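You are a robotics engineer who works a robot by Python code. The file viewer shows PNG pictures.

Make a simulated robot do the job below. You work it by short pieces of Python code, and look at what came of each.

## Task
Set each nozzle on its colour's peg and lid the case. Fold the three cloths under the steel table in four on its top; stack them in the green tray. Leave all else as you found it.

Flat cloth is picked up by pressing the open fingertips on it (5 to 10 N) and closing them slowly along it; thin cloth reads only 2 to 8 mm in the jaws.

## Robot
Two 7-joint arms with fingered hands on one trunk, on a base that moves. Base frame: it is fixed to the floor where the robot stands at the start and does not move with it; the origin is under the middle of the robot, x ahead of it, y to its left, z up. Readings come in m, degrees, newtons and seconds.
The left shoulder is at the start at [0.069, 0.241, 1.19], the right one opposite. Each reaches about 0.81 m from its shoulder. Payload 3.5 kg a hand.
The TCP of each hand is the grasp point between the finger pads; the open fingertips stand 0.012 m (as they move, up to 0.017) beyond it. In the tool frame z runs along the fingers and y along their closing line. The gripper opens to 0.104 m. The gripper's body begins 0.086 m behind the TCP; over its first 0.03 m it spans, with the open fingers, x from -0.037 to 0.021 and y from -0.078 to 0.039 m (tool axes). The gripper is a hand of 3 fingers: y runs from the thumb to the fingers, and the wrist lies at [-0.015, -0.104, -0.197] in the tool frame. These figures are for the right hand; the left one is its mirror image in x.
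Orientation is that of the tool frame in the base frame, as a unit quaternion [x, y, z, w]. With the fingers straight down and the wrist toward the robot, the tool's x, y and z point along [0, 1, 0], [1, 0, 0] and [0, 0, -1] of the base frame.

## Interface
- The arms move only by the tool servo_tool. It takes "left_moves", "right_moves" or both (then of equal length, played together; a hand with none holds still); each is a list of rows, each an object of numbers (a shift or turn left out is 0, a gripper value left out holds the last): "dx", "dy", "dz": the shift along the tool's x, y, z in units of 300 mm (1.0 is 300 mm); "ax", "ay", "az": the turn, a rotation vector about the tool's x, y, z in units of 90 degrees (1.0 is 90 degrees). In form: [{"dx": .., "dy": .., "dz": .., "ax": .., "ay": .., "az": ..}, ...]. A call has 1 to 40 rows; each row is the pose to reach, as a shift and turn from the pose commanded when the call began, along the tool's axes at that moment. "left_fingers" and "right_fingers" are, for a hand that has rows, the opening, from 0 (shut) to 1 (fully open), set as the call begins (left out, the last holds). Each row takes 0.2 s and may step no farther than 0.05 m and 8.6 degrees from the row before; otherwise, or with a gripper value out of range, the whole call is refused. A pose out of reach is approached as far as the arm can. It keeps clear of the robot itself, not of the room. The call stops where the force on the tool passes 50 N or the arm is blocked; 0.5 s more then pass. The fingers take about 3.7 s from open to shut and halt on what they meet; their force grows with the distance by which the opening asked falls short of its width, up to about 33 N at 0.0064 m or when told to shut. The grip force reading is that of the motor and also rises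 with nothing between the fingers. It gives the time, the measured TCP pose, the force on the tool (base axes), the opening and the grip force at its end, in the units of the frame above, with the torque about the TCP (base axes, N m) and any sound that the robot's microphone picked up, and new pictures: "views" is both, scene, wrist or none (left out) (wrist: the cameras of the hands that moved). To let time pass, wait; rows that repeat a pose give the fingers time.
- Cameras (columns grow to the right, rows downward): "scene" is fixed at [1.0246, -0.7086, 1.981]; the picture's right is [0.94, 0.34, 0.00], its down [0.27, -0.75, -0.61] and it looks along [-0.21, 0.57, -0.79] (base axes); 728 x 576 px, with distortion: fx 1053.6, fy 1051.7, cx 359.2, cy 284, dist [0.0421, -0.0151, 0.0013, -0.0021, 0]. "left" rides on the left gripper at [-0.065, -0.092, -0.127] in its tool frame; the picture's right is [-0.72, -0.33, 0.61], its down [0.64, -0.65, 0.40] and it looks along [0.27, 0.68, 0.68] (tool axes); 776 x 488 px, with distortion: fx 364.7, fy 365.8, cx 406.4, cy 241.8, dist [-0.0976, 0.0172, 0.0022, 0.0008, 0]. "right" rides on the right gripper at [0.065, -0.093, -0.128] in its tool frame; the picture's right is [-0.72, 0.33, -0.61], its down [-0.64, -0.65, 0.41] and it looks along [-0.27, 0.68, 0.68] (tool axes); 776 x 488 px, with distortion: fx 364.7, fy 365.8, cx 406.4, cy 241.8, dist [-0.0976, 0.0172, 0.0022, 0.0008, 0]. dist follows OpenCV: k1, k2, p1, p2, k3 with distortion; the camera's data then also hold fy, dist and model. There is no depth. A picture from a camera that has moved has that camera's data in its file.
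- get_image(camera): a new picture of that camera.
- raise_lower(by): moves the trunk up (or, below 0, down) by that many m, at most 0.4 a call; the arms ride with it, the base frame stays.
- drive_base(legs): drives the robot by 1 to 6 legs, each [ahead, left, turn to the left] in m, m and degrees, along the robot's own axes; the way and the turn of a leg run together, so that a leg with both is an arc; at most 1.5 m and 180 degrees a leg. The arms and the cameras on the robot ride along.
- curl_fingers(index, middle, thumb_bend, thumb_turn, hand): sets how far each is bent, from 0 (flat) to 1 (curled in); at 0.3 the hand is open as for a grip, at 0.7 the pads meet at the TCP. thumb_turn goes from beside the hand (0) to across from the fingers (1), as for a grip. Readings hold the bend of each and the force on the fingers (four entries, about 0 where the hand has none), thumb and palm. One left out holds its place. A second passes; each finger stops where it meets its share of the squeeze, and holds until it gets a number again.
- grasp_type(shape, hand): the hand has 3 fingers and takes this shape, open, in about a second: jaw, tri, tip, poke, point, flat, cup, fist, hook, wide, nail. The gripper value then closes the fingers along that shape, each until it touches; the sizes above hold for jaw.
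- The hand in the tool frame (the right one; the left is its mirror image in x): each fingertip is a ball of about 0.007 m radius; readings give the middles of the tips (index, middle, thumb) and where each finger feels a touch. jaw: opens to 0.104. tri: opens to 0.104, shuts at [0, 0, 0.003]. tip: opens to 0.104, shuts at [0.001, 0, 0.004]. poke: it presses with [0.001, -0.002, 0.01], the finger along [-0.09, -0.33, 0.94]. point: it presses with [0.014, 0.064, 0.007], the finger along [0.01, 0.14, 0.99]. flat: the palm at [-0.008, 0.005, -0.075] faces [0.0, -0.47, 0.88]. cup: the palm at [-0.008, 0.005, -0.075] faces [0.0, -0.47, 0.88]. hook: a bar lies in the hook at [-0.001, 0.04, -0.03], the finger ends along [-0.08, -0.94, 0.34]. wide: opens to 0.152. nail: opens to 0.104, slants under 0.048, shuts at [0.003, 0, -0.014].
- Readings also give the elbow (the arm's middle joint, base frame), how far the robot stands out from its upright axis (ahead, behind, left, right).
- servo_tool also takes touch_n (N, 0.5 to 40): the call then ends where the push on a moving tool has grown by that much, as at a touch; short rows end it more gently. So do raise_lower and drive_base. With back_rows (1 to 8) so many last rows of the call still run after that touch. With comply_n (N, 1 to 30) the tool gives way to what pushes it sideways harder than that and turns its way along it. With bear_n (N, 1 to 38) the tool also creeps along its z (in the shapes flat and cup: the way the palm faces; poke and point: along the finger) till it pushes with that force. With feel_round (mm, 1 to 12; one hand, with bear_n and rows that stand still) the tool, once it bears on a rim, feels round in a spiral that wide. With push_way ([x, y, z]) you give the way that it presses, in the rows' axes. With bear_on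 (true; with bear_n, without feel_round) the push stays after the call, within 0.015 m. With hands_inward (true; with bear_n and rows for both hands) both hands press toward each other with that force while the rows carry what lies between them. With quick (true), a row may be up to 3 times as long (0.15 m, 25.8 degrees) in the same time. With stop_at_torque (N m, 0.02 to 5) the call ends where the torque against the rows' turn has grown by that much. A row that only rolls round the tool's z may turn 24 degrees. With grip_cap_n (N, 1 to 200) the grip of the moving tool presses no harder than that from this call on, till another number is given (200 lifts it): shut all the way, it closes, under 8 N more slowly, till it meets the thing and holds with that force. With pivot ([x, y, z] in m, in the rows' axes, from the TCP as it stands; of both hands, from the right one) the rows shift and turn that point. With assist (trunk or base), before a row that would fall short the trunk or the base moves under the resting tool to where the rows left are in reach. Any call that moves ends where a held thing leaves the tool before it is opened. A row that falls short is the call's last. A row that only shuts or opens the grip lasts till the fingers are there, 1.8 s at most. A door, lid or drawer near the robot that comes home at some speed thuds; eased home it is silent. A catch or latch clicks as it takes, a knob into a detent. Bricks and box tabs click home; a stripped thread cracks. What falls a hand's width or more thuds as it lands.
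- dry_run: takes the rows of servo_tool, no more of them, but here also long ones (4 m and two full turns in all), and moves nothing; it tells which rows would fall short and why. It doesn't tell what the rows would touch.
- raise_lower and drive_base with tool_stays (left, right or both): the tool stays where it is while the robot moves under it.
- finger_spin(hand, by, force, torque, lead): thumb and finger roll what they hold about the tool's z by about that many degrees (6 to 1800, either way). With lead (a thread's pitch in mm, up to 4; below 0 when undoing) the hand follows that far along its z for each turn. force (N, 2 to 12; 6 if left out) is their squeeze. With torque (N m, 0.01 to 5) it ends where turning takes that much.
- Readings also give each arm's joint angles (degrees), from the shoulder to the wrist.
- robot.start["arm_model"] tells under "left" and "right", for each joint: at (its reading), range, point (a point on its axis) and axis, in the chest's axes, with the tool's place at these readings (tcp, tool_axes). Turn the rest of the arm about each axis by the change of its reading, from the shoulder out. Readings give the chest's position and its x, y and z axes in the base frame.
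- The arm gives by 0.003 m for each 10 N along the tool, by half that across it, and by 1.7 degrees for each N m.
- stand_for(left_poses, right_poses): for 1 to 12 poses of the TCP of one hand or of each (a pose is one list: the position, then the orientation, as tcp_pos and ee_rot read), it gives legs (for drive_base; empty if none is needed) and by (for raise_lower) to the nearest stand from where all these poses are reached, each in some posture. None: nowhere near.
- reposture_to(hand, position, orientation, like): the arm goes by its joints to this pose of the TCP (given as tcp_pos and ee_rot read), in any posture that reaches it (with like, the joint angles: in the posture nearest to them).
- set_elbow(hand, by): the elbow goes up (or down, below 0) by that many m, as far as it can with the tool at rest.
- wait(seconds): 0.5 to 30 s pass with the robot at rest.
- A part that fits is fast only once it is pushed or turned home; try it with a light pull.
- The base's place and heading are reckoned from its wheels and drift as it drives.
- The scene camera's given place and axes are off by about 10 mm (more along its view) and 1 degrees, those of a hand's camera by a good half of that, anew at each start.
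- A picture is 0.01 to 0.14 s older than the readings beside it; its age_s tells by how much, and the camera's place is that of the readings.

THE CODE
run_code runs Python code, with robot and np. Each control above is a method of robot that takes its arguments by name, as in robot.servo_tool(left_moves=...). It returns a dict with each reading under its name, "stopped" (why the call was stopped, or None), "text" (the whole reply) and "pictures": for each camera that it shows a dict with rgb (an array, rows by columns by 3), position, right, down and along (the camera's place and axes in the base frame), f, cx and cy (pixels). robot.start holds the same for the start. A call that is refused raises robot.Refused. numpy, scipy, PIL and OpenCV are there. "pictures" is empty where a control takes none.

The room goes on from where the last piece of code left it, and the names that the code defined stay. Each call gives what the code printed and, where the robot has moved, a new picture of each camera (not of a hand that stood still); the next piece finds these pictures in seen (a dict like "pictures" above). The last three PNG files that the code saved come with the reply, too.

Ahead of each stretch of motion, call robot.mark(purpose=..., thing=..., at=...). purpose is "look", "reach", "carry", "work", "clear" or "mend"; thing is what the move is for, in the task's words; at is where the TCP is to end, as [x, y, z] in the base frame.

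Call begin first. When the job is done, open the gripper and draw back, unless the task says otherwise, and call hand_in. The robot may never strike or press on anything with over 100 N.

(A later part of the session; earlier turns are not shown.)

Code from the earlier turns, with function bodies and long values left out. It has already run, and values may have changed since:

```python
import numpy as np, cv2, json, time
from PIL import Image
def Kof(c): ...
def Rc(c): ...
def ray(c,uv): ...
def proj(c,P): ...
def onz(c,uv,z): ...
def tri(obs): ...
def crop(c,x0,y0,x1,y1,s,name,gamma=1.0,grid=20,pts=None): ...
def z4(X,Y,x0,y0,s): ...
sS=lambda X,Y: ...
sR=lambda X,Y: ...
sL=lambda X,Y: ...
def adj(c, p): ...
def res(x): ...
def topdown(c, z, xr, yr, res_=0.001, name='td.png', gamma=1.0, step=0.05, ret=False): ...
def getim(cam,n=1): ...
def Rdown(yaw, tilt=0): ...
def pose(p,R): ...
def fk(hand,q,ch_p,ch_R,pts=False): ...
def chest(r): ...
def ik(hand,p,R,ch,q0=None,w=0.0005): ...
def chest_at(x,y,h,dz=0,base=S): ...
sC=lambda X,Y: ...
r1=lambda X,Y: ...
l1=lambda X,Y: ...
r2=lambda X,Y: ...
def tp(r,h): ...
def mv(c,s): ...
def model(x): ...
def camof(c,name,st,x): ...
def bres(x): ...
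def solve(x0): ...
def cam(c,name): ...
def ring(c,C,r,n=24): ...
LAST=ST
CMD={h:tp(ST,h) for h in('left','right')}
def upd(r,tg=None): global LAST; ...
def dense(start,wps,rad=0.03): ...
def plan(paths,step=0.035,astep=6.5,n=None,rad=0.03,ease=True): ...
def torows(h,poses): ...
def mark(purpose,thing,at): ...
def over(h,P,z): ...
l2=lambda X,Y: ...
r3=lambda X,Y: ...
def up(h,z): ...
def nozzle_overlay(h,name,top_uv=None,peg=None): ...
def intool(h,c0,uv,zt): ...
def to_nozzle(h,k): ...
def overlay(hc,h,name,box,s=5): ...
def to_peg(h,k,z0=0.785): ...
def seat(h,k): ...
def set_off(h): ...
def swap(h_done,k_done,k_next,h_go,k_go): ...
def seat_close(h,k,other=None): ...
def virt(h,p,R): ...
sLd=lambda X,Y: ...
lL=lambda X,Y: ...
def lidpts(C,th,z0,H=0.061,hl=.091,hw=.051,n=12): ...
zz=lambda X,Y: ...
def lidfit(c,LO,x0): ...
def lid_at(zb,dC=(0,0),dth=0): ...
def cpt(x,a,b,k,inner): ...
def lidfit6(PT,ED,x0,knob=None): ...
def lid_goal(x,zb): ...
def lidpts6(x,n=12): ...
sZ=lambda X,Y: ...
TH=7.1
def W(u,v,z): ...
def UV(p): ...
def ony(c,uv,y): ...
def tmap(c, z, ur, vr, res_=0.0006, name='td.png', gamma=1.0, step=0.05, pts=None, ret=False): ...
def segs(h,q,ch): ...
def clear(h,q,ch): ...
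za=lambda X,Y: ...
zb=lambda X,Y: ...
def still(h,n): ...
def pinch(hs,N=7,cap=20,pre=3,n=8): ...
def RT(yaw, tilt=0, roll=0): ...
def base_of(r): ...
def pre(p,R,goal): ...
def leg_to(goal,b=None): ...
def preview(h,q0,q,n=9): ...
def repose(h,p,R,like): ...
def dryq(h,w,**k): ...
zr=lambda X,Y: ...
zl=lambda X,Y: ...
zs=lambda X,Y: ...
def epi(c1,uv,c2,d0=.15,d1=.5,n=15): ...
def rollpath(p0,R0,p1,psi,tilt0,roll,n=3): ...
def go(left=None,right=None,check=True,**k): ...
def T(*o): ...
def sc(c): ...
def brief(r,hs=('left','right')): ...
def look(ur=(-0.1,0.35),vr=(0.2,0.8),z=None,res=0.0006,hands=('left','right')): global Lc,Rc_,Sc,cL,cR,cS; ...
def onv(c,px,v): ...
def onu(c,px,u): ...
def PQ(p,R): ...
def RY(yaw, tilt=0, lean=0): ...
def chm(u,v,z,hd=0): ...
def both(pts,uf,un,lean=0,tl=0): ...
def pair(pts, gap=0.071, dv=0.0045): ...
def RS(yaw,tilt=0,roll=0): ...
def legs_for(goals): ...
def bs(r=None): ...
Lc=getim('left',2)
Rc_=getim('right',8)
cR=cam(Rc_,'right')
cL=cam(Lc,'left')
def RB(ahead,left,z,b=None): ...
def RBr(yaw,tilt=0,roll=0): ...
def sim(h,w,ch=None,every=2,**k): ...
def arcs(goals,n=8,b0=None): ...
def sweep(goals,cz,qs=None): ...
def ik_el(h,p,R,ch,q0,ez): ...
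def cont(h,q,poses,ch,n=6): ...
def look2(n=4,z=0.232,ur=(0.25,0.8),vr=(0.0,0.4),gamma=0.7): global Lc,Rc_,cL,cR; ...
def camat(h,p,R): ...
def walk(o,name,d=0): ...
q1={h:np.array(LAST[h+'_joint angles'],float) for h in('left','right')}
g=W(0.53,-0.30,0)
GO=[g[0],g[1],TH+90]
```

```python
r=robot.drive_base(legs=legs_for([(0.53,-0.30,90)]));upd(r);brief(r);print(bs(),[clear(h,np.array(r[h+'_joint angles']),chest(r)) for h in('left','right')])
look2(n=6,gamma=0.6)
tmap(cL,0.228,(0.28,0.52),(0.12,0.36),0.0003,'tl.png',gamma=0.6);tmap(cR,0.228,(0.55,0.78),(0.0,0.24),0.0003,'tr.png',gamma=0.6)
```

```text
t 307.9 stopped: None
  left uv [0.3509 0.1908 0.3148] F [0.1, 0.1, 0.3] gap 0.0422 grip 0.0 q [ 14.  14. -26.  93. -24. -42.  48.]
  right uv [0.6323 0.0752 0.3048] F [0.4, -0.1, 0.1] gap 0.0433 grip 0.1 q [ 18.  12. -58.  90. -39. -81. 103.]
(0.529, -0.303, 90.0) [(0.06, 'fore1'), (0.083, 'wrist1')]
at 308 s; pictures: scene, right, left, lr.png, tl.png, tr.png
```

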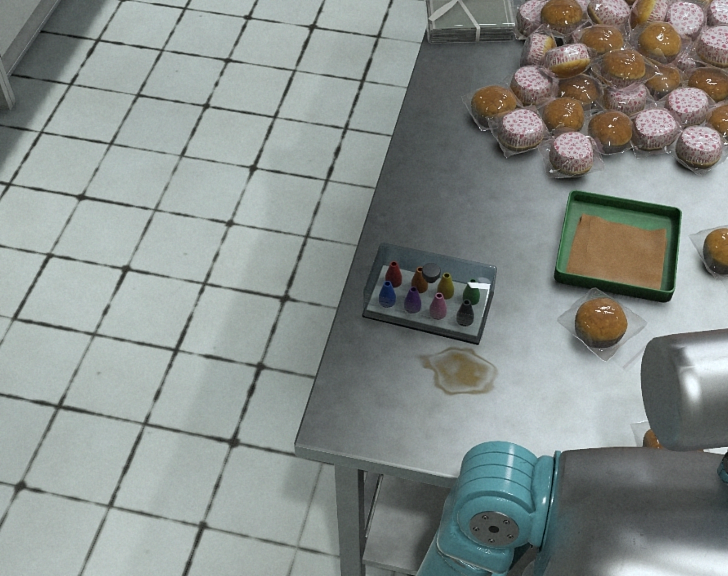

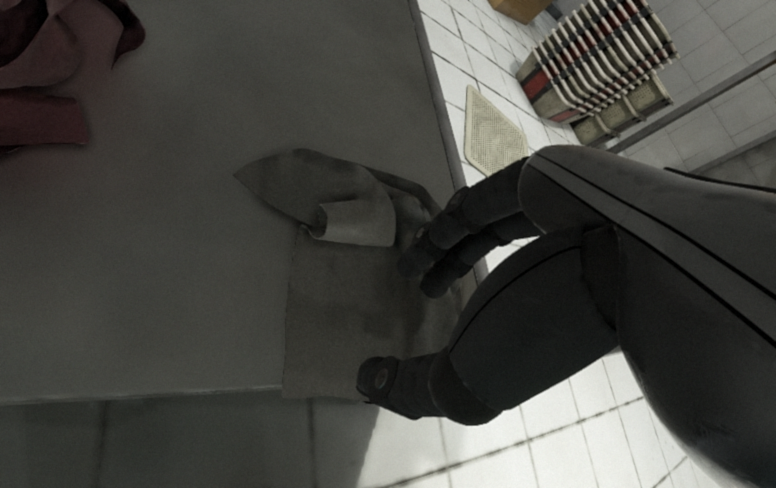

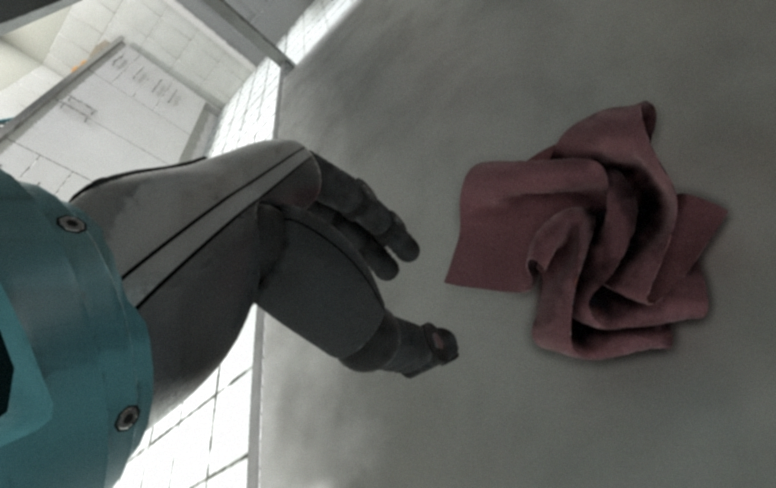

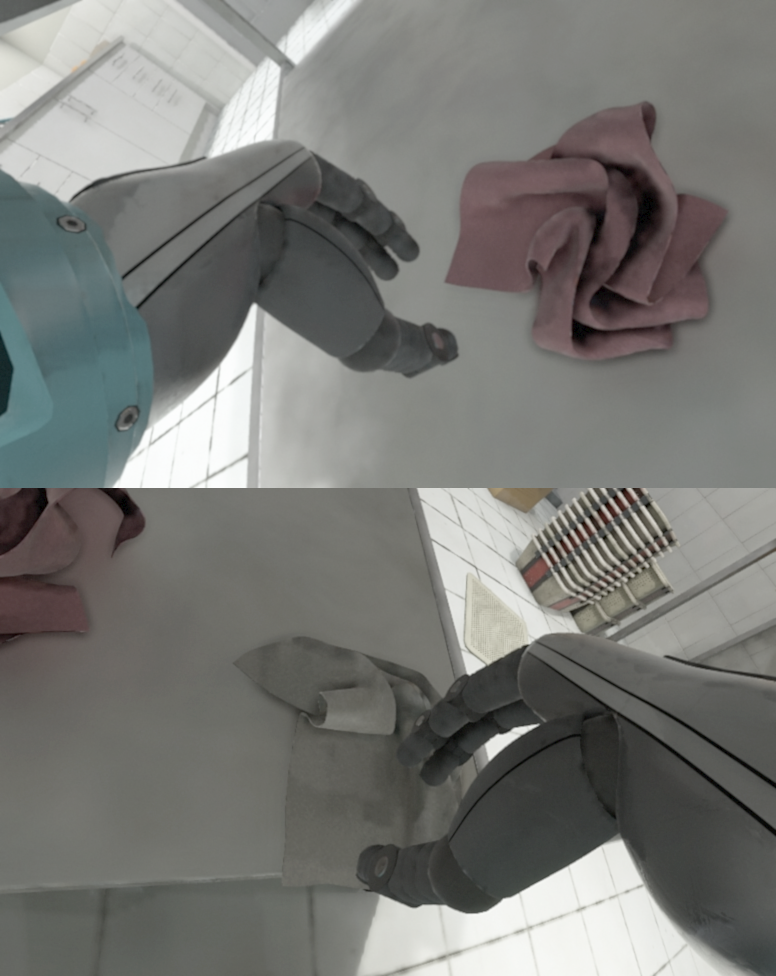

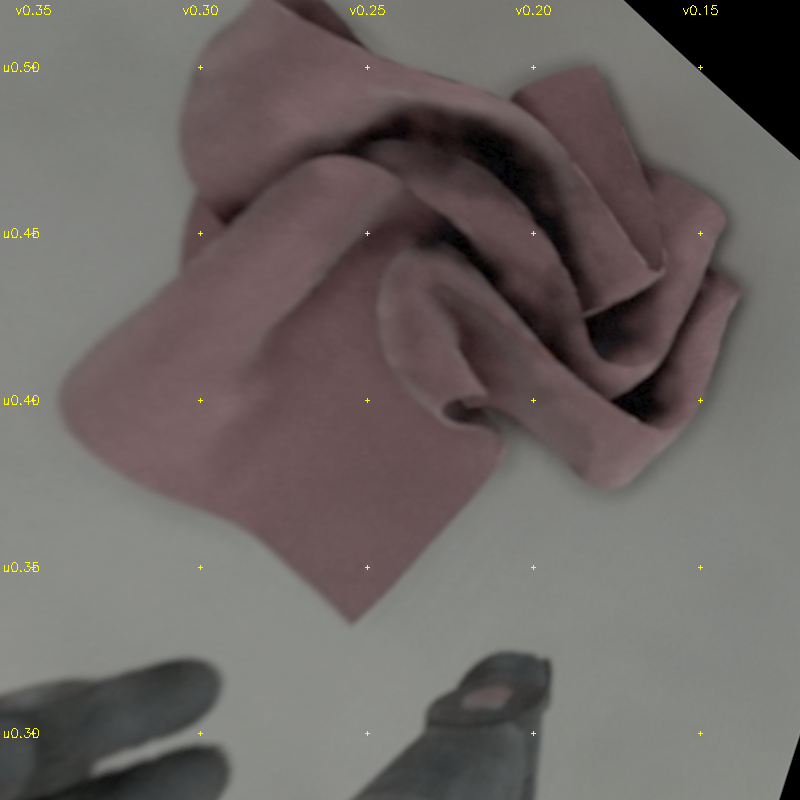

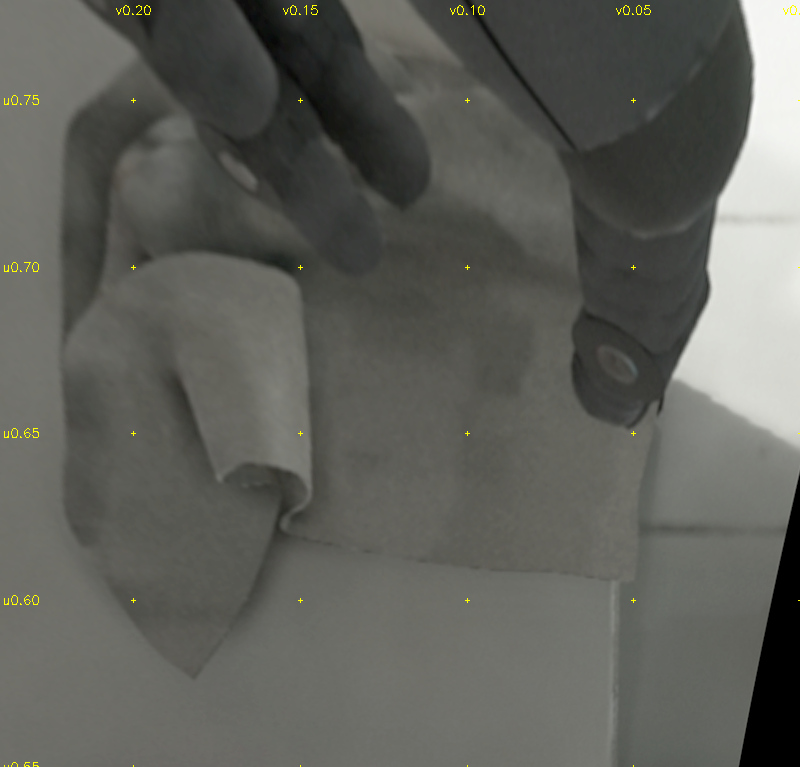

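```python
pp,pg=(0.370,0.260),(0.637,0.092)
ch=chest(LAST)
cl=[cont(h,np.array(LAST[h+'_joint angles'],float),[(W(*p,0.275),R),(W(*p,0.237),R)],ch) for h,p,R in(('left',pp,RS(2,1)),('right',pg,RS(-35,0)))]
print(cl); assert min(c[1][0] for c in cl)>0.025
r=go(left=[(W(pp[0]-0.003,pp[1]-0.005,0.28),RS(2,1)),(W(*pp,0.253),RS(2,1))],right=[(W(*pg,0.28),RS(-35,0)),(W(*pg,0.253),RS(-35,0))],lf=0.41,step=0.02,touch_n=10)
print([clear(h,np.array(r[h+'_joint angles']),chest(r)) for h in('left','right')])
assert not r['stopped']
r=go(left=[W(*pp,0.229)],right=[W(*pg,0.229)],touch_n=4,step=0.008,ease=False)
mark('work','pink cloth and grey cloth',W(*pp,0.27))
r=pinch(('left','right'),n=10)
r=go(left=[W(pp[0],pp[1]-0.004,0.266)],right=[up('right',0.266)],step=0.01,hold=1)
print(r['left_fingertips'],r['right_fingertips'])
Lc=getim('left',4);Rc_=getim('right',4);Image.fromarray((255*(np.vstack([Lc['rgb'],Rc_['rgb']])/255.)**0.6).astype(np.uint8)).save('lr.png')
```

```text
[(array([ 34.5718,   4.3398, -26.7604,  53.9863, -25.7965, -26.7578,  50.2722]), (0.021, 'elbow0'), 0.0), (array([ 23.9873,   7.0651, -58.297 ,  68.3376, -39.8406, -68.5512, 111.3912]), (0.075, 'upper0'), 0.0)]
Traceback (most recent call last):
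  File "code144", line 5, in <module>
    print(cl); assert min(c[1][0] for c in cl)>0.025
                      ^^^^^^^^^^^^^^^^^^^^^^^^^^^^^^
AssertionError
at 308 s; pictures: none, as the robot has not moved
```

```python
for yw,tl in((2,1),(10,1),(16,1),(10,3),(25,1)):
    print(yw,tl,cont('left',np.array(LAST['left_joint angles'],float),[(W(0.373,0.258,0.275),RS(yw,tl)),(W(0.373,0.258,0.237),RS(yw,tl))],ch))
q=np.array(LAST['left_joint angles'],float);e0=LAST['left_elbow'][2]
for d in(-0.003,-0.006,-0.01):
    q,e=ik_el('left',*CMD['left'],ch,q,e0+d);print(d,np.round(q),round(e,3),cont('left',q,[(W(*pp,0.275),RS(2,1)),(W(*pp,0.237),RS(2,1))],ch)[1])
```

```text
2 1 (array([ 34.2339,   4.0539, -26.7563,  54.3039, -26.4399, -27.0006,  50.6372]), (0.022, 'elbow0'), 0.0)
10 1 (array([ 33.7942,   0.4717, -23.0159,  53.222 , -35.666 , -30.5799,  60.2692]), (0.024, 'elbow0'), 0.0)
16 1 (array([ 34.0766,  -1.8456, -21.1766,  51.8607, -41.4173, -33.5844,  67.54  ]), (0.022, 'elbow0'), 0.0)
10 3 (array([ 32.8469,  -0.1808, -21.9098,  53.032 , -41.139 , -28.8141,  63.9109]), (0.028, 'elbow0'), 0.0)
25 1 (array([ 35.3442,  -4.9028, -19.3329,  48.8708, -48.1067, -38.4801,  78.0118]), (0.015, 'elbow0'), 0.0)
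-0.003 [ 11.   5. -16.  93. -22. -38.  34.] 0.004 (0.028, 'elbow0')
-0.006 [ 11.   5. -16.  93. -22. -38.  34.] 0.013 (0.028, 'elbow0')
-0.01 [ 11.   5. -16.  93. -22. -38.  34.] 0.025 (0.028, 'elbow0')
at 308 s; pictures: none, as the robot has not moved
```

```python
pp=(0.372,0.258);RL_=RS(8,2)
r=go(left=[(W(pp[0]-0.003,pp[1]-0.008,0.278),RL_),(W(*pp,0.253),RL_)],right=[(W(*pg,0.28),RS(-35,0)),(W(*pg,0.253),RS(-35,0))],lf=0.41,step=0.02)
print([clear(h,np.array(r[h+'_joint angles']),chest(r)) for h in('left','right')])
assert not r['stopped']
r=go(left=[W(*pp,0.229)],right=[W(*pg,0.229)],touch_n=4,step=0.008,ease=False)
mark('work','pink cloth and grey cloth',W(*pp,0.27))
r=pinch(('left','right'),n=10)
r=go(left=[W(pp[0],pp[1]-0.004,0.266)],right=[up('right',0.266)],step=0.01,hold=1)
print(r['left_fingertips'],r['right_fingertips'])
Lc=getim('left',4);Rc_=getim('right',4);Image.fromarray((255*(np.vstack([Lc['rgb'],Rc_['rgb']])/255.)**0.6).astype(np.uint8)).save('lr.png')
```

```text
t 310.2 stopped: None
  left uv [0.3722 0.2584 0.2531] F [0.6, -0.6, 0.4] gap 0.0422 grip 0.1 q [ 33.   6. -31.  60. -30. -34.  62.]
  right uv [0.637  0.0918 0.2533] F [0.2, -0.1, 0.0] gap 0.0433 grip 0.1 q [ 22.   9. -58.  74. -40. -71. 109.]
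[(0.027, 'elbow0'), (0.079, 'upper0')]
t 311.7 stopped: stopped in row 3 (left hand): the force on the tool changed by as much as was asked; the commanded pose now lies on the row's line, as far along as the tool got
  left uv [0.3719 0.2588 0.2385] F [-0.1, -0.2, 1.3] gap 0.0429 grip 0.2 q [ 35.   4. -30.  54. -34. -31.  65.]
  right uv [0.6374 0.0915 0.2376] F [0.5, 0.4, 0.4] gap 0.0437 grip 0.0 q [ 23.   7. -58.  69. -40. -68. 111.]
t 312.8 stopped: None
  left uv [0.3727 0.2588 0.2378] F [-1.0, -0.1, 8.0] gap 0.0437 grip 0.0 q [ 35.   4. -30.  53. -33. -30.  65.]
  right uv [0.6367 0.0918 0.2376] F [1.1, 0.1, 9.0] gap 0.0437 grip 0.0 q [ 23.   7. -57.  68. -41. -68. 111.]
t 317.6 stopped: None
  left uv [0.3726 0.259  0.2369] F [-1.0, -0.3, 8.0] gap 0.0 grip 20.3 q [ 35.   4. -30.  53. -35. -30.  66.]
  right uv [0.6365 0.0915 0.2385] F [-0.4, 0.2, 7.3] gap 0.0 grip 20.1 q [ 23.   7. -57.  69. -41. -68. 111.]
[[-0.0063, 0.0032, 0.0047], [0.0081, -0.0023, 0.0033], [-0.0011, -0.0031, 0.0026]]
[[0.0057, 0.0046, 0.005], [-0.012, 0.005, 0.0045], [-0.0013, -0.0089, 0.0037]]
t 319.2 stopped: None
  left uv [0.3715 0.2536 0.2634] F [0.3, 0.2, 0.0] gap 0.0 grip 3.1 q [ 31.   7. -31.  66. -28. -37.  59.]
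  right uv [0.6377 0.0913 0.2639] F [0.4, 0.1, 0.0] gap 0.0 grip 20.1 q [ 21.   9. -56.  78. -40. -73. 106.]
[[-0.0078, 0.004, 0.0053], [0.0101, 0.0018, 0.0036], [0.0016, -0.005, 0.0031]] [[0.0057, 0.0046, 0.005], [-0.012, 0.005, 0.0045], [-0.001, -0.011, 0.004]]
at 322 s; pictures: scene, right, left, lr.png
```

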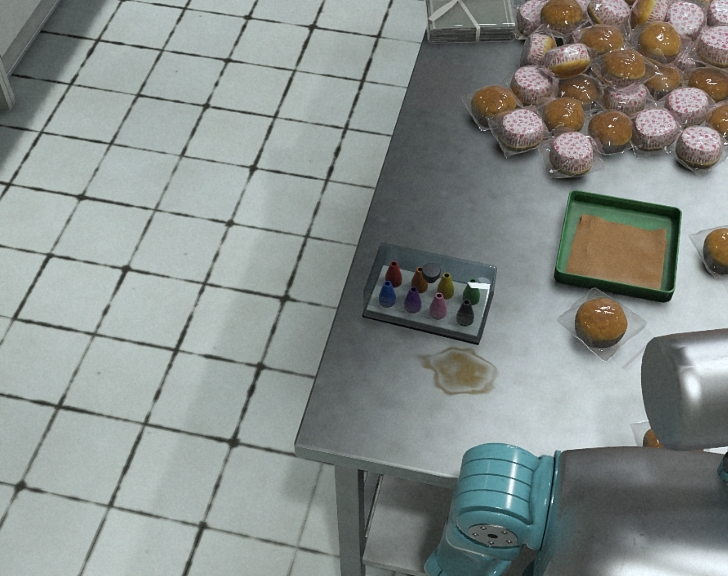

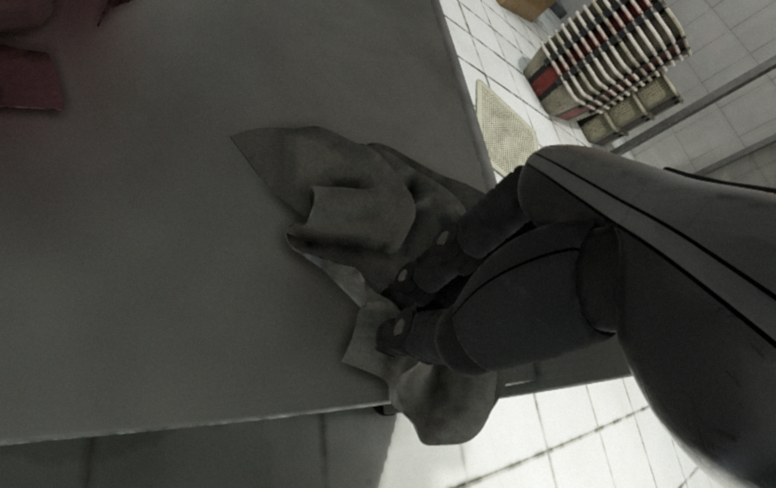

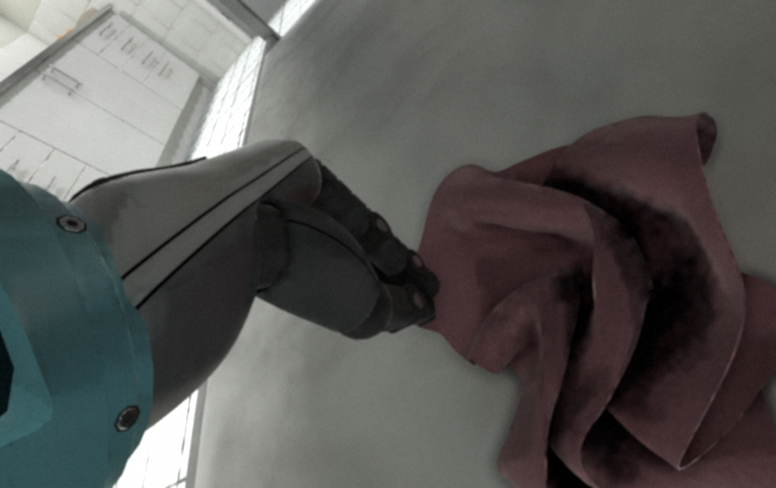

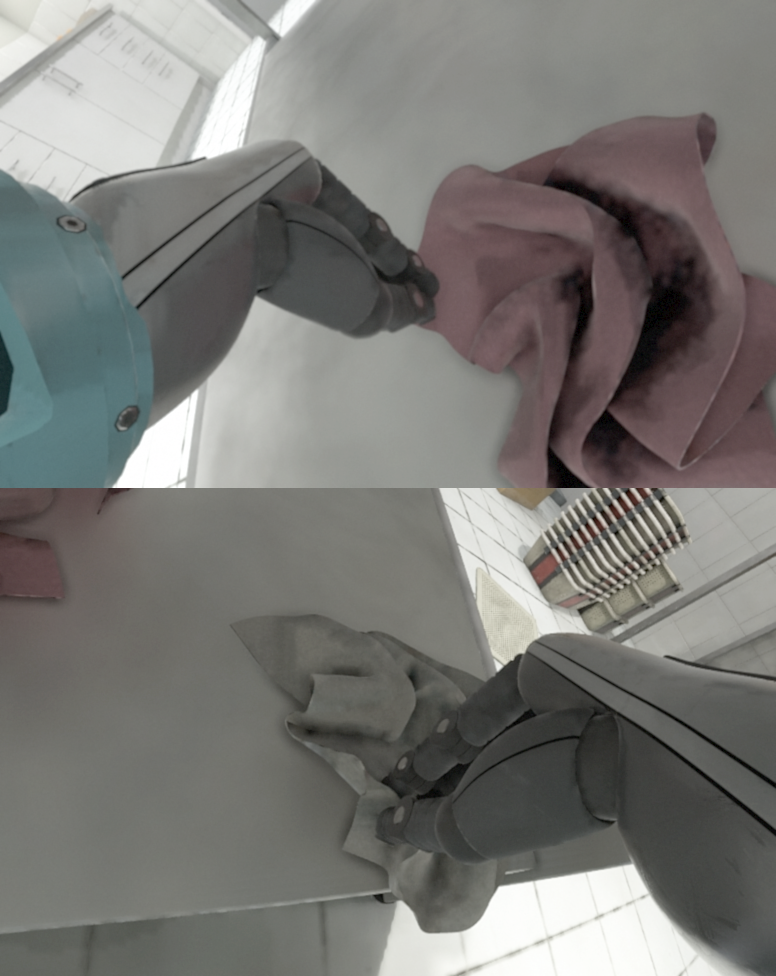

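```python
mark('mend','pink cloth',W(0.383,0.266,0.24))
r=go(left=[W(0.372,0.255,0.272)],lf=0.52,n=7,ease=False)
Lc=getim('left',6);cL=cam(Lc,'left')
tmap(cL,0.228,(0.28,0.52),(0.12,0.36),0.0003,'tl.png',gamma=0.6)
```

```text
t 325.5 stopped: None
  left uv [0.3715 0.2536 0.2693] F [0.6, 0.1, 0.3] gap 0.054 grip 0.0 q [ 30.   8. -31.  68. -27. -38.  58.]
at 326 s; pictures: scene, left, tl.png
```

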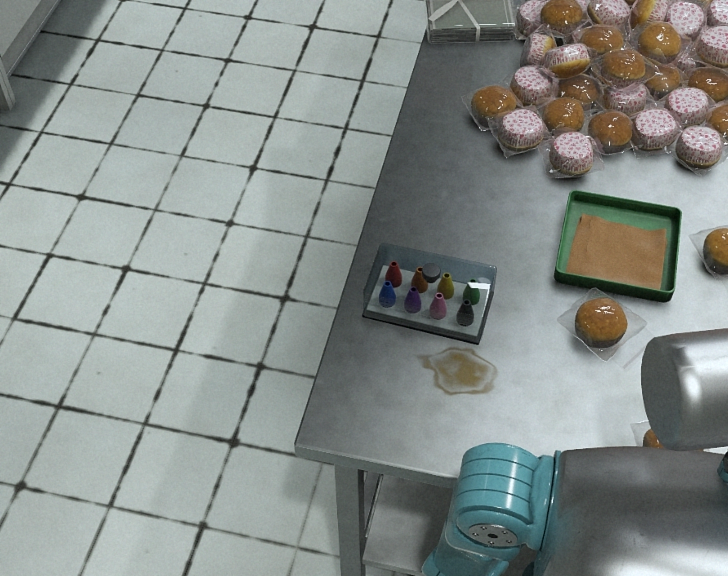

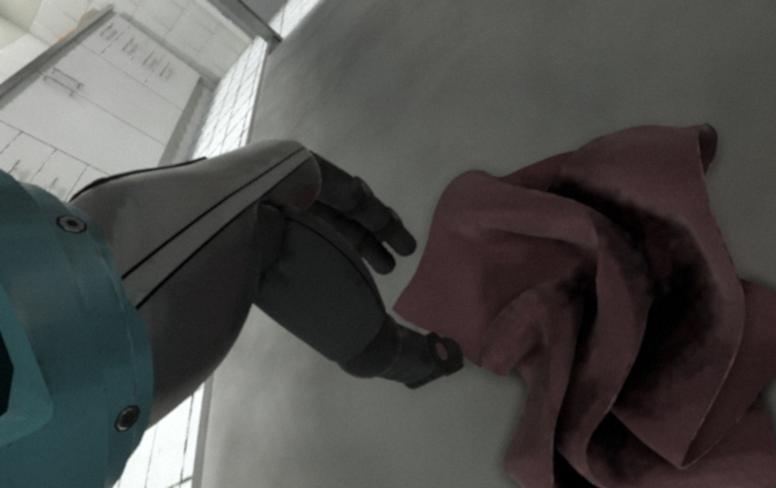

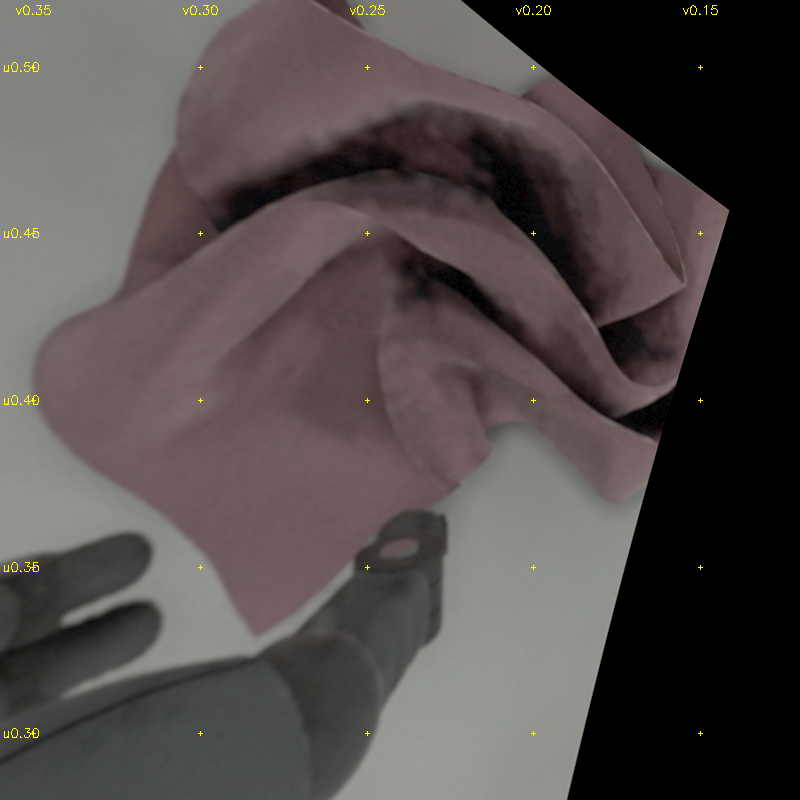

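```python
pp=(0.384,0.250);RL_=RS(8,-1)
c_=cont('left',np.array(LAST['left_joint angles'],float),[(W(*pp,0.237),RL_)],chest(LAST));print(c_);assert c_[1][0]>0.02
r=go(left=[(W(*pp,0.256),RL_)],lf=0.55,step=0.01,quiet=True)
r=go(left=[W(*pp,0.229)],touch_n=4,step=0.008,ease=False)
r=pinch(('left',),n=12)
r=go(left=[W(pp[0],pp[1]-0.008,0.268)],step=0.01,hold=1)
print(r['left_fingertips'])
Lc=getim('left',4);Image.fromarray((255*(Lc['rgb']/255.)**0.6).astype(np.uint8)).save('lr.png')
```

```text
(array([ 34.8581,   3.2909, -30.7535,  54.512 , -29.393 , -33.7405,  60.9702]), (0.02, 'elbow0'), 0.0)
Traceback (most recent call last):
  File "code148", line 3, in <module>
    c_=cont('left',np.array(LAST['left_joint angles'],float),[(W(*pp,0.237),RL_)],chest(LAST));print(c_);assert c_[1][0]>0.02
                                                                                                                ^^^^^^^^^^^^^
AssertionError
at 326 s; pictures: none, as the robot has not moved
```

```python
r=go(left=[(W(*pp,0.256),RL_)],lf=0.55,step=0.01,quiet=True)
r=go(left=[W(*pp,0.229)],touch_n=4,step=0.008,ease=False)
r=pinch(('left',),n=12)
r=go(left=[W(pp[0],pp[1]-0.008,0.268)],step=0.01,hold=1)
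print(r['left_fingertips'])
Lc=getim('left',4);Image.fromarray((255*(Lc['rgb']/255.)**0.6).astype(np.uint8)).save('lr.png')
```

```text
t 328.1 stopped: stopped in row 4 (left hand): the force on the tool changed by as much as was asked; the commanded pose now lies on the row's line, as far along as the tool got
  left uv [0.3835 0.2493 0.238 ] F [0.7, 0.0, 1.0] gap 0.0566 grip 0.2 q [ 34.   3. -30.  55. -29. -34.  60.]
t 328.9 stopped: None
  left uv [0.3838 0.2503 0.2374] F [-0.1, -0.8, 6.2] gap 0.0566 grip 0.1 q [ 35.   3. -30.  54. -30. -33.  61.]
t 334.6 stopped: None
  left uv [0.3849 0.2509 0.2377] F [0.5, -0.2, 7.5] gap 0.0 grip 19.5 q [ 35.   3. -30.  54. -30. -34.  61.]
[[-0.0046, 0.005, 0.0052], [0.0124, 0.0012, 0.0047], [0.0004, -0.0088, 0.0039]]
t 335.9 stopped: None
  left uv [0.3826 0.2409 0.2662] F [0.5, 0.6, 0.0] gap 0.0 grip 20.0 q [ 30.   6. -30.  68. -25. -41.  55.]
[[-0.0046, 0.005, 0.0052], [0.0122, 0.0012, 0.0049], [0.0004, -0.0082, 0.0042]]
at 336 s; pictures: scene, left, lr.png
```

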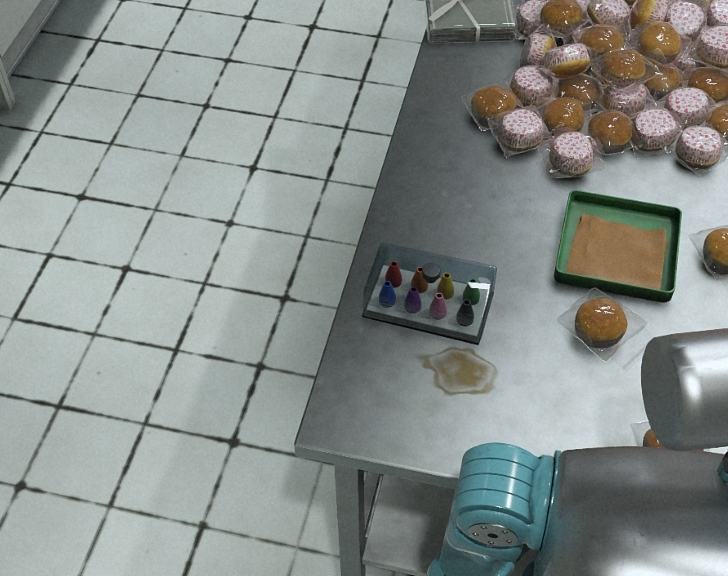

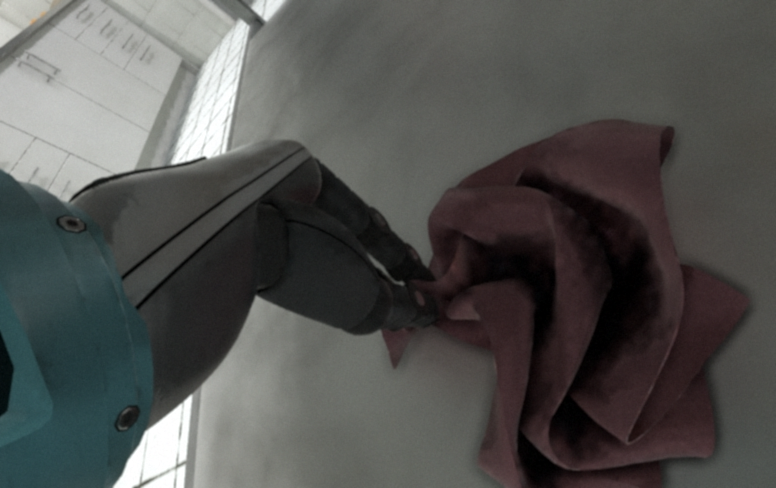

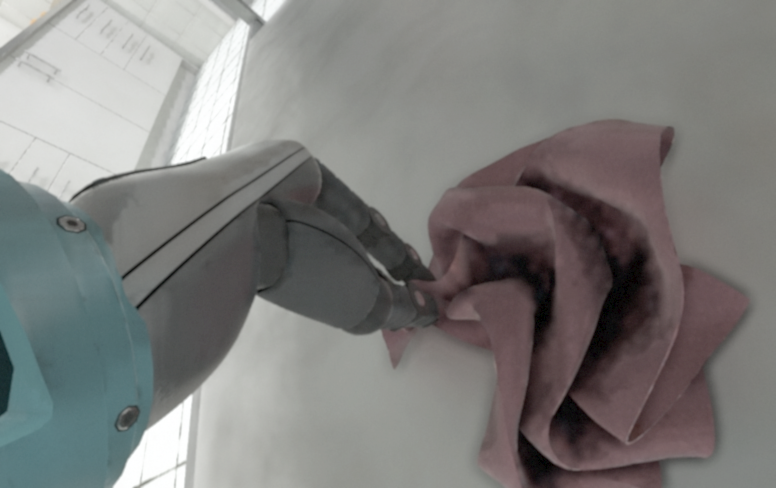

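```python
mark('carry','pink cloth and grey cloth',W(0.36,-0.10,0.70))
wl=[(W(0.375,0.19,0.31),RS(5,2)),(W(0.365,0.11,0.355),RS(0,3))];wr=[(W(0.645,0.09,0.32),RS(-25,0)),(W(0.655,0.085,0.355),RS(-10,4))]
cl=[cont(h,np.array(LAST[h+'_joint angles'],float),w,chest(LAST)) for h,w in(('left',wl),('right',wr))];print(cl)
assert cl[0][1][0]>0.012 and cl[1][1][0]>0.012
r=go(left=wl,right=wr,step=0.025)
r=robot.drive_base(legs=[[-0.21,0,0]]);upd(r);brief(r);print(bs())
```

```text
[(array([  2.1907,  22.0996, -31.9714, 111.1368, -27.9044, -48.6904,  52.1876]), (0.037, 'wrist1'), 0.0), (array([ 18.7092,  28.6682, -62.8372, 108.83  , -37.4927, -72.3275,  86.2675]), (0.058, 'wrist1'), 0.0)]
t 338.7 stopped: None
  left uv [0.3629 0.1089 0.3541] F [0.5, 0.0, 0.6] gap 0.0 grip 20.1 q [  3.  24. -34. 111. -28. -50.  54.]
  right uv [0.6559 0.0858 0.3525] F [-0.1, 0.3, -0.8] gap 0.0 grip 20.4 q [ 19.  28. -62. 108. -37. -72.  86.]
t 340.3 stopped: None
  left uv [ 0.3618 -0.0994  0.3544] F [0.7, -0.4, -0.7] gap 0.0 grip 20.1 q [  3.  24. -34. 111. -28. -50.  55.]
  right uv [ 0.6549 -0.1218  0.3529] F [0.3, -0.6, -0.2] gap 0.0 grip 20.3 q [ 19.  28. -62. 108. -38. -72.  86.]
(0.529, -0.512, 90.0)
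at 341 s; pictures: scene, right, left
```

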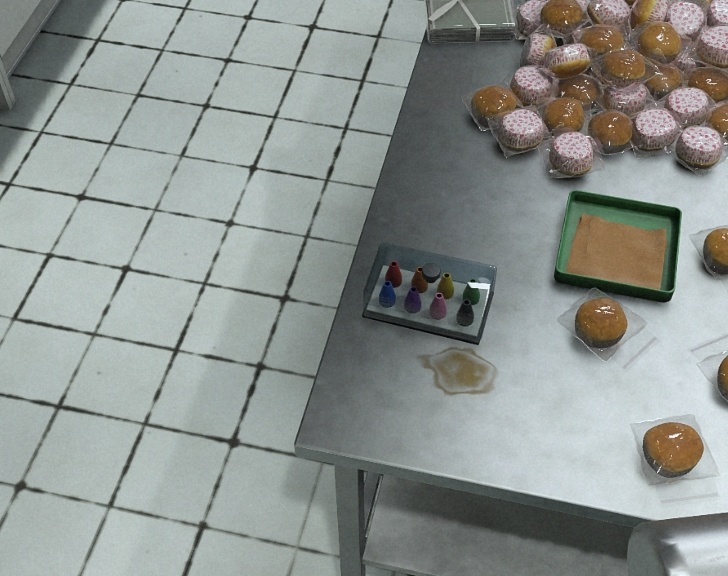

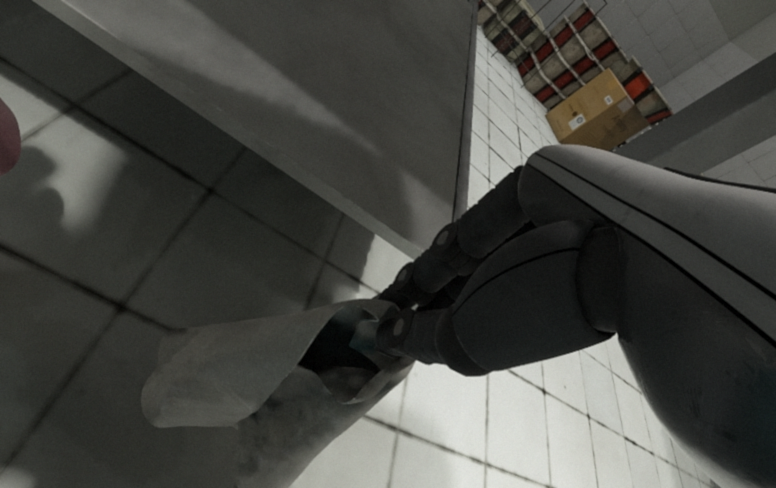

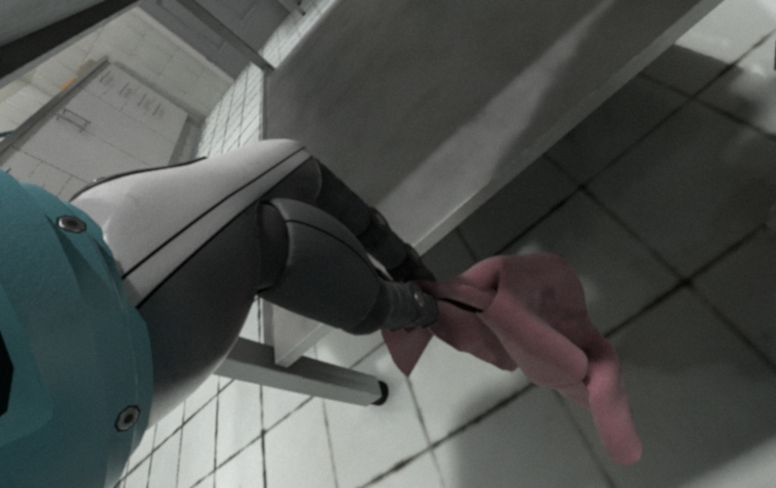

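```python
r=robot.raise_lower(by=0.33);upd(r);brief(r);print(r['chest position'],r['stands out'])
wl=[(W(0.34,-0.08,0.85),RS(0,15)),(W(0.30,-0.02,1.06),RS(0,40))];wr=[(W(0.67,-0.09,0.85),RS(0,15)),(W(0.66,-0.02,1.10),RS(5,45))]
sim('left',wl);sim('right',wr);print(dryq('left',wl),dryq('right',wr))
```

```text
t 349.0 stopped: None
  left uv [ 0.362  -0.0988  0.6833] F [0.1, -0.6, -0.1] gap 0.0 grip 19.9 q [ -2.   8. -20.  94. -13. -47.  28.]
  right uv [ 0.6547 -0.1215  0.682 ] F [0.0, 0.2, -0.2] gap 0.0 grip 19.9 q [ -3.   6. -30.  93. -32. -54.  54.]
[1.2595, -0.4608, 1.2399] [0.45, 0.24, 0.34, 0.32]
l 0 [ -3   9 -19  98 -13 -48  28] elbow [ 0.25 -0.47  0.94] 0.0 (0.088, 'hand0')
l 2 [ -6  11 -18 111 -12 -54  26] elbow [ 0.24 -0.49  0.94] 0.0 (0.131, 'hand0')
l 4 [ -6  13 -17 123 -10 -61  25] elbow [ 0.23 -0.49  0.94] 0.0 (0.184, 'hand0')
l 6 [ -4  15 -15 131  -9 -63  24] elbow [ 0.22 -0.48  0.94] 0.0 (0.237, 'hand0')
l 8 [  0  17 -12 137  -7 -65  23] elbow [ 0.21 -0.46  0.95] 0.0 (0.289, 'hand0')
l 10 [  5  18 -10 141  -4 -66  22] elbow [ 0.2  -0.43  0.95] 0.0 (0.343, 'hand0')
l 12 [  9  19  -8 142  -3 -67  22] elbow [ 0.19 -0.41  0.95] 0.0 (0.372, 'hand0')
r 0 [ -4   8 -31  97 -30 -55  52] elbow [ 0.8  -0.48  0.94] 0.0 (0.107, 'hand0')
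r 2 [ -4  12 -31 111 -26 -61  45] elbow [ 0.82 -0.48  0.94] 0.0 (0.142, 'hand0')
r 4 [ -2  16 -31 123 -21 -66  39] elbow [ 0.84 -0.47  0.94] 0.0 (0.19, 'hand0')
r 6 [  1  17 -30 131 -20 -69  36] elbow [ 0.85 -0.45  0.94] 0.0 (0.242, 'hand0')
r 8 [  6  17 -30 137 -20 -71  34] elbow [ 0.84 -0.43  0.95] 0.0 (0.296, 'hand0')
r 10 [ 12  16 -29 140 -19 -73  31] elbow [ 0.84 -0.39  0.95] 0.0 (0.35, 'hand0')
r 12 [ 19  15 -29 142 -17 -73  29] elbow [ 0.84 -0.36  0.96] 0.0 (0.385, 'elbow0')
r 13 [ 20  15 -28 142 -17 -74  28] elbow [ 0.84 -0.35  0.96] 0.0 (0.38, 'elbow0')
('every row is in reach', 13) ('every row is in reach', 14)
at 350 s; pictures: scene, right, left
```

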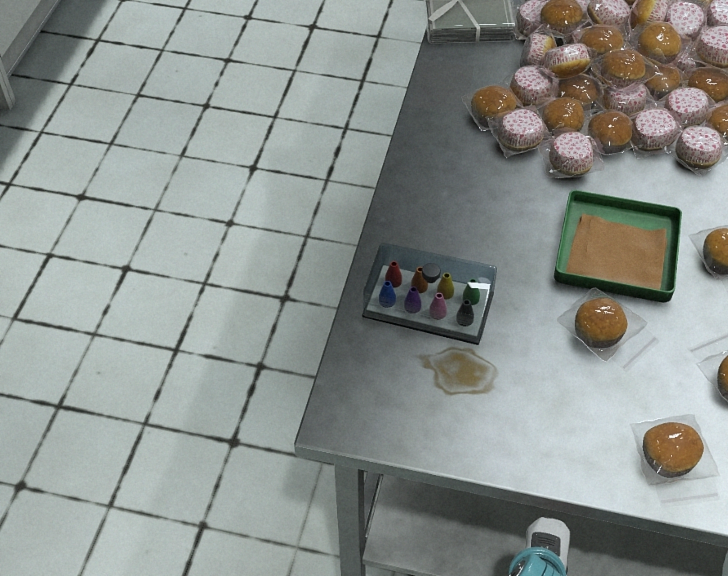

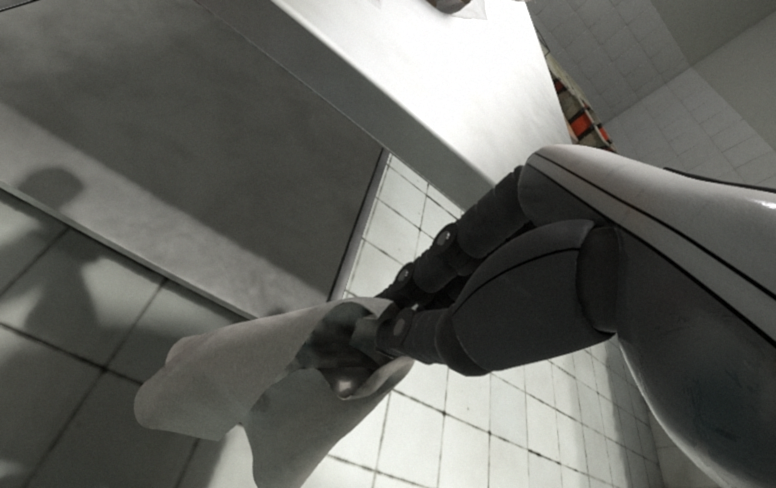

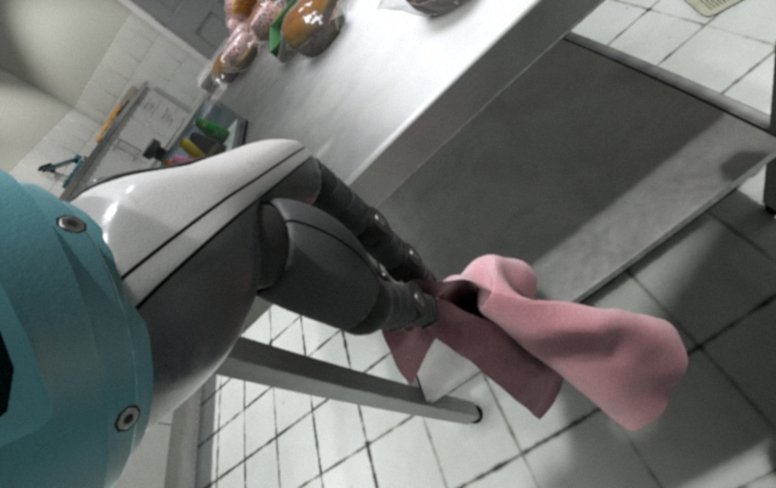

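```python
wl=[(W(0.30,-0.09,0.86),RS(5,15)),(W(0.15,-0.03,1.05),RS(15,35)),(W(0.05,0.065,1.06),RS(20,35))];wr=[(W(0.66,-0.09,0.85),RS(0,15)),(W(0.64,0.0,1.12),RS(8,45))]
mark('carry','pink cloth',W(0.05,0.065,1.06))
print(dryq('left',wl),dryq('right',wr))
r=go(left=wl,right=wr,step=0.035,hold=3,rad=0.05)
look(ur=(-0.1,0.6),vr=(-0.1,0.5),res=0.0008)
```

```text
('every row is in reach', 18) ('every row is in reach', 15)
t 354.6 stopped: None
  left uv [0.0501 0.0656 1.0609] F [0.5, -0.8, -0.1] gap 0.0 grip 20.3 q [ 20.  38.  10. 109.  14. -58.  24.]
  right uv [0.6395 0.0027 1.1201] F [-1.3, 1.6, -0.5] gap 0.0 grip 20.5 q [ 29.  15. -30. 137. -12. -76.  30.]
at 358 s; pictures: scene, right, left, td.png, lr.png
```

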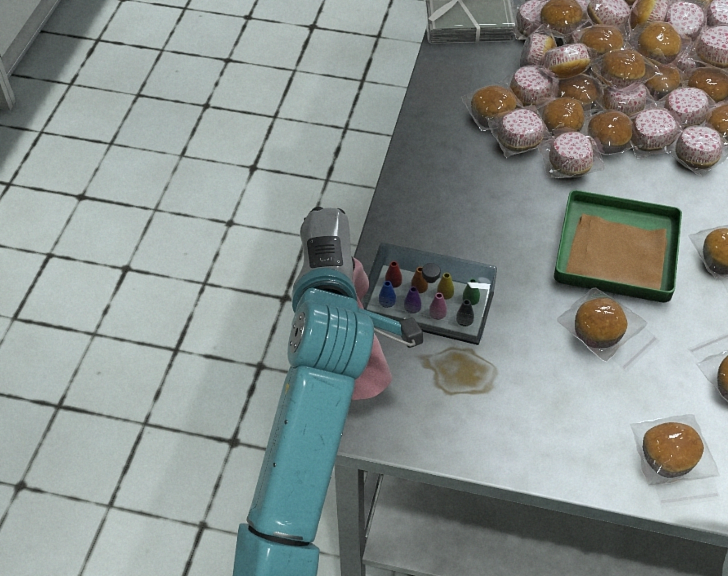

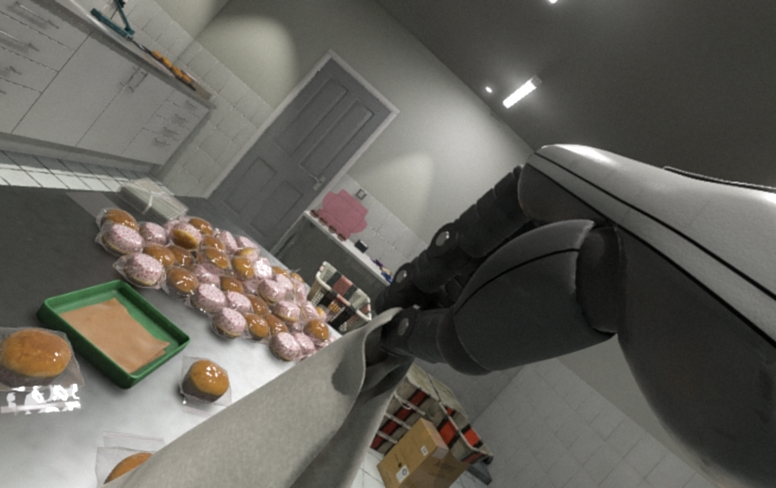

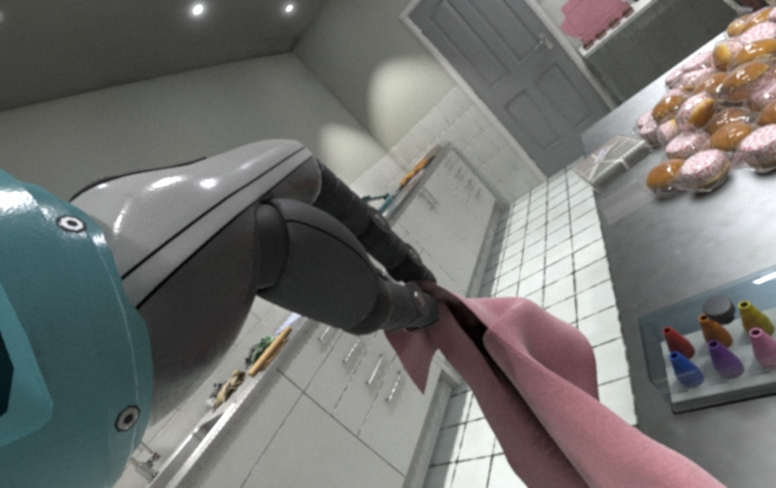

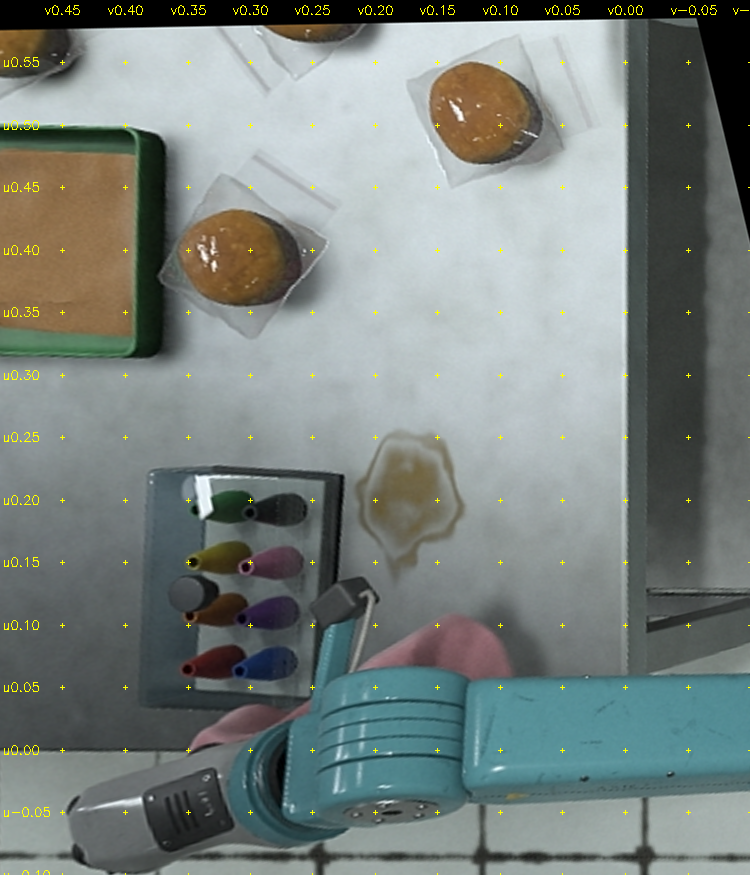

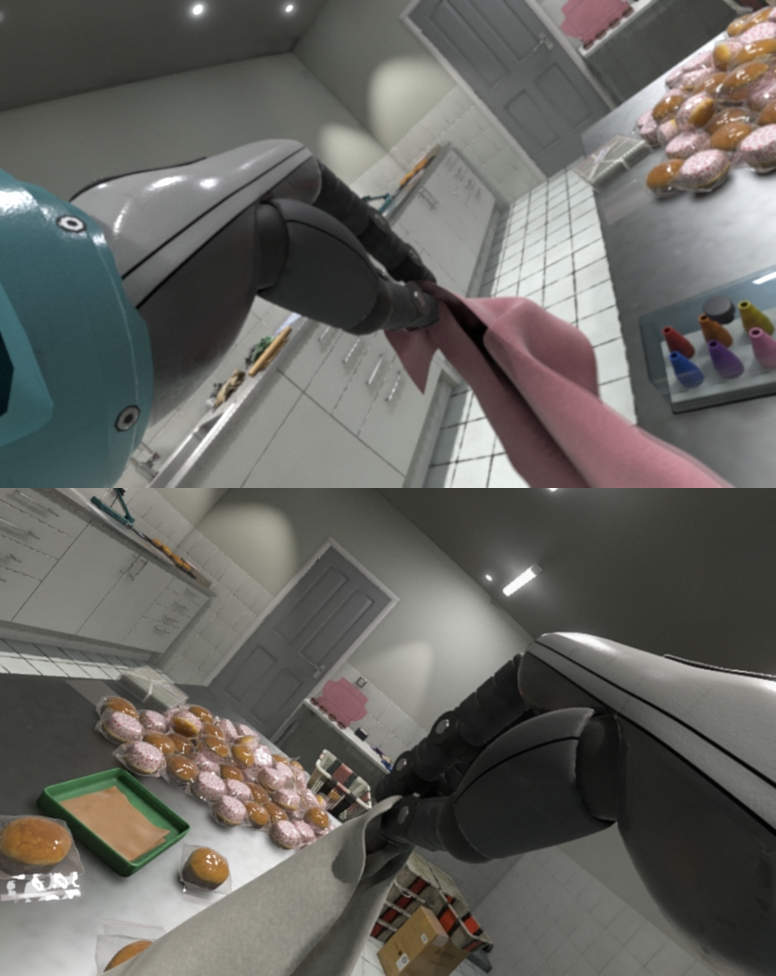

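```python
mark('carry','pink cloth',W(0.36,0.085,0.742))
wl=[(W(0.06,0.07,1.015),RS(20,32)),(W(0.14,0.072,0.965),RS(15,28)),(W(0.36,0.085,0.742),RS(0,14))]
r=go(left=wl,step=0.028,hold=1)
look(ur=(-0.05,0.5),vr=(-0.05,0.35),res=0.0006,hands=('left',))
```

```text
t 361.5 stopped: None
  left uv [0.3605 0.0845 0.743 ] F [-0.2, -0.2, 0.5] gap 0.0 grip 19.8 q [ 26.   9. -27.  68. -10. -38.  36.]
at 362 s; pictures: scene, left, td.png, lr.png
```

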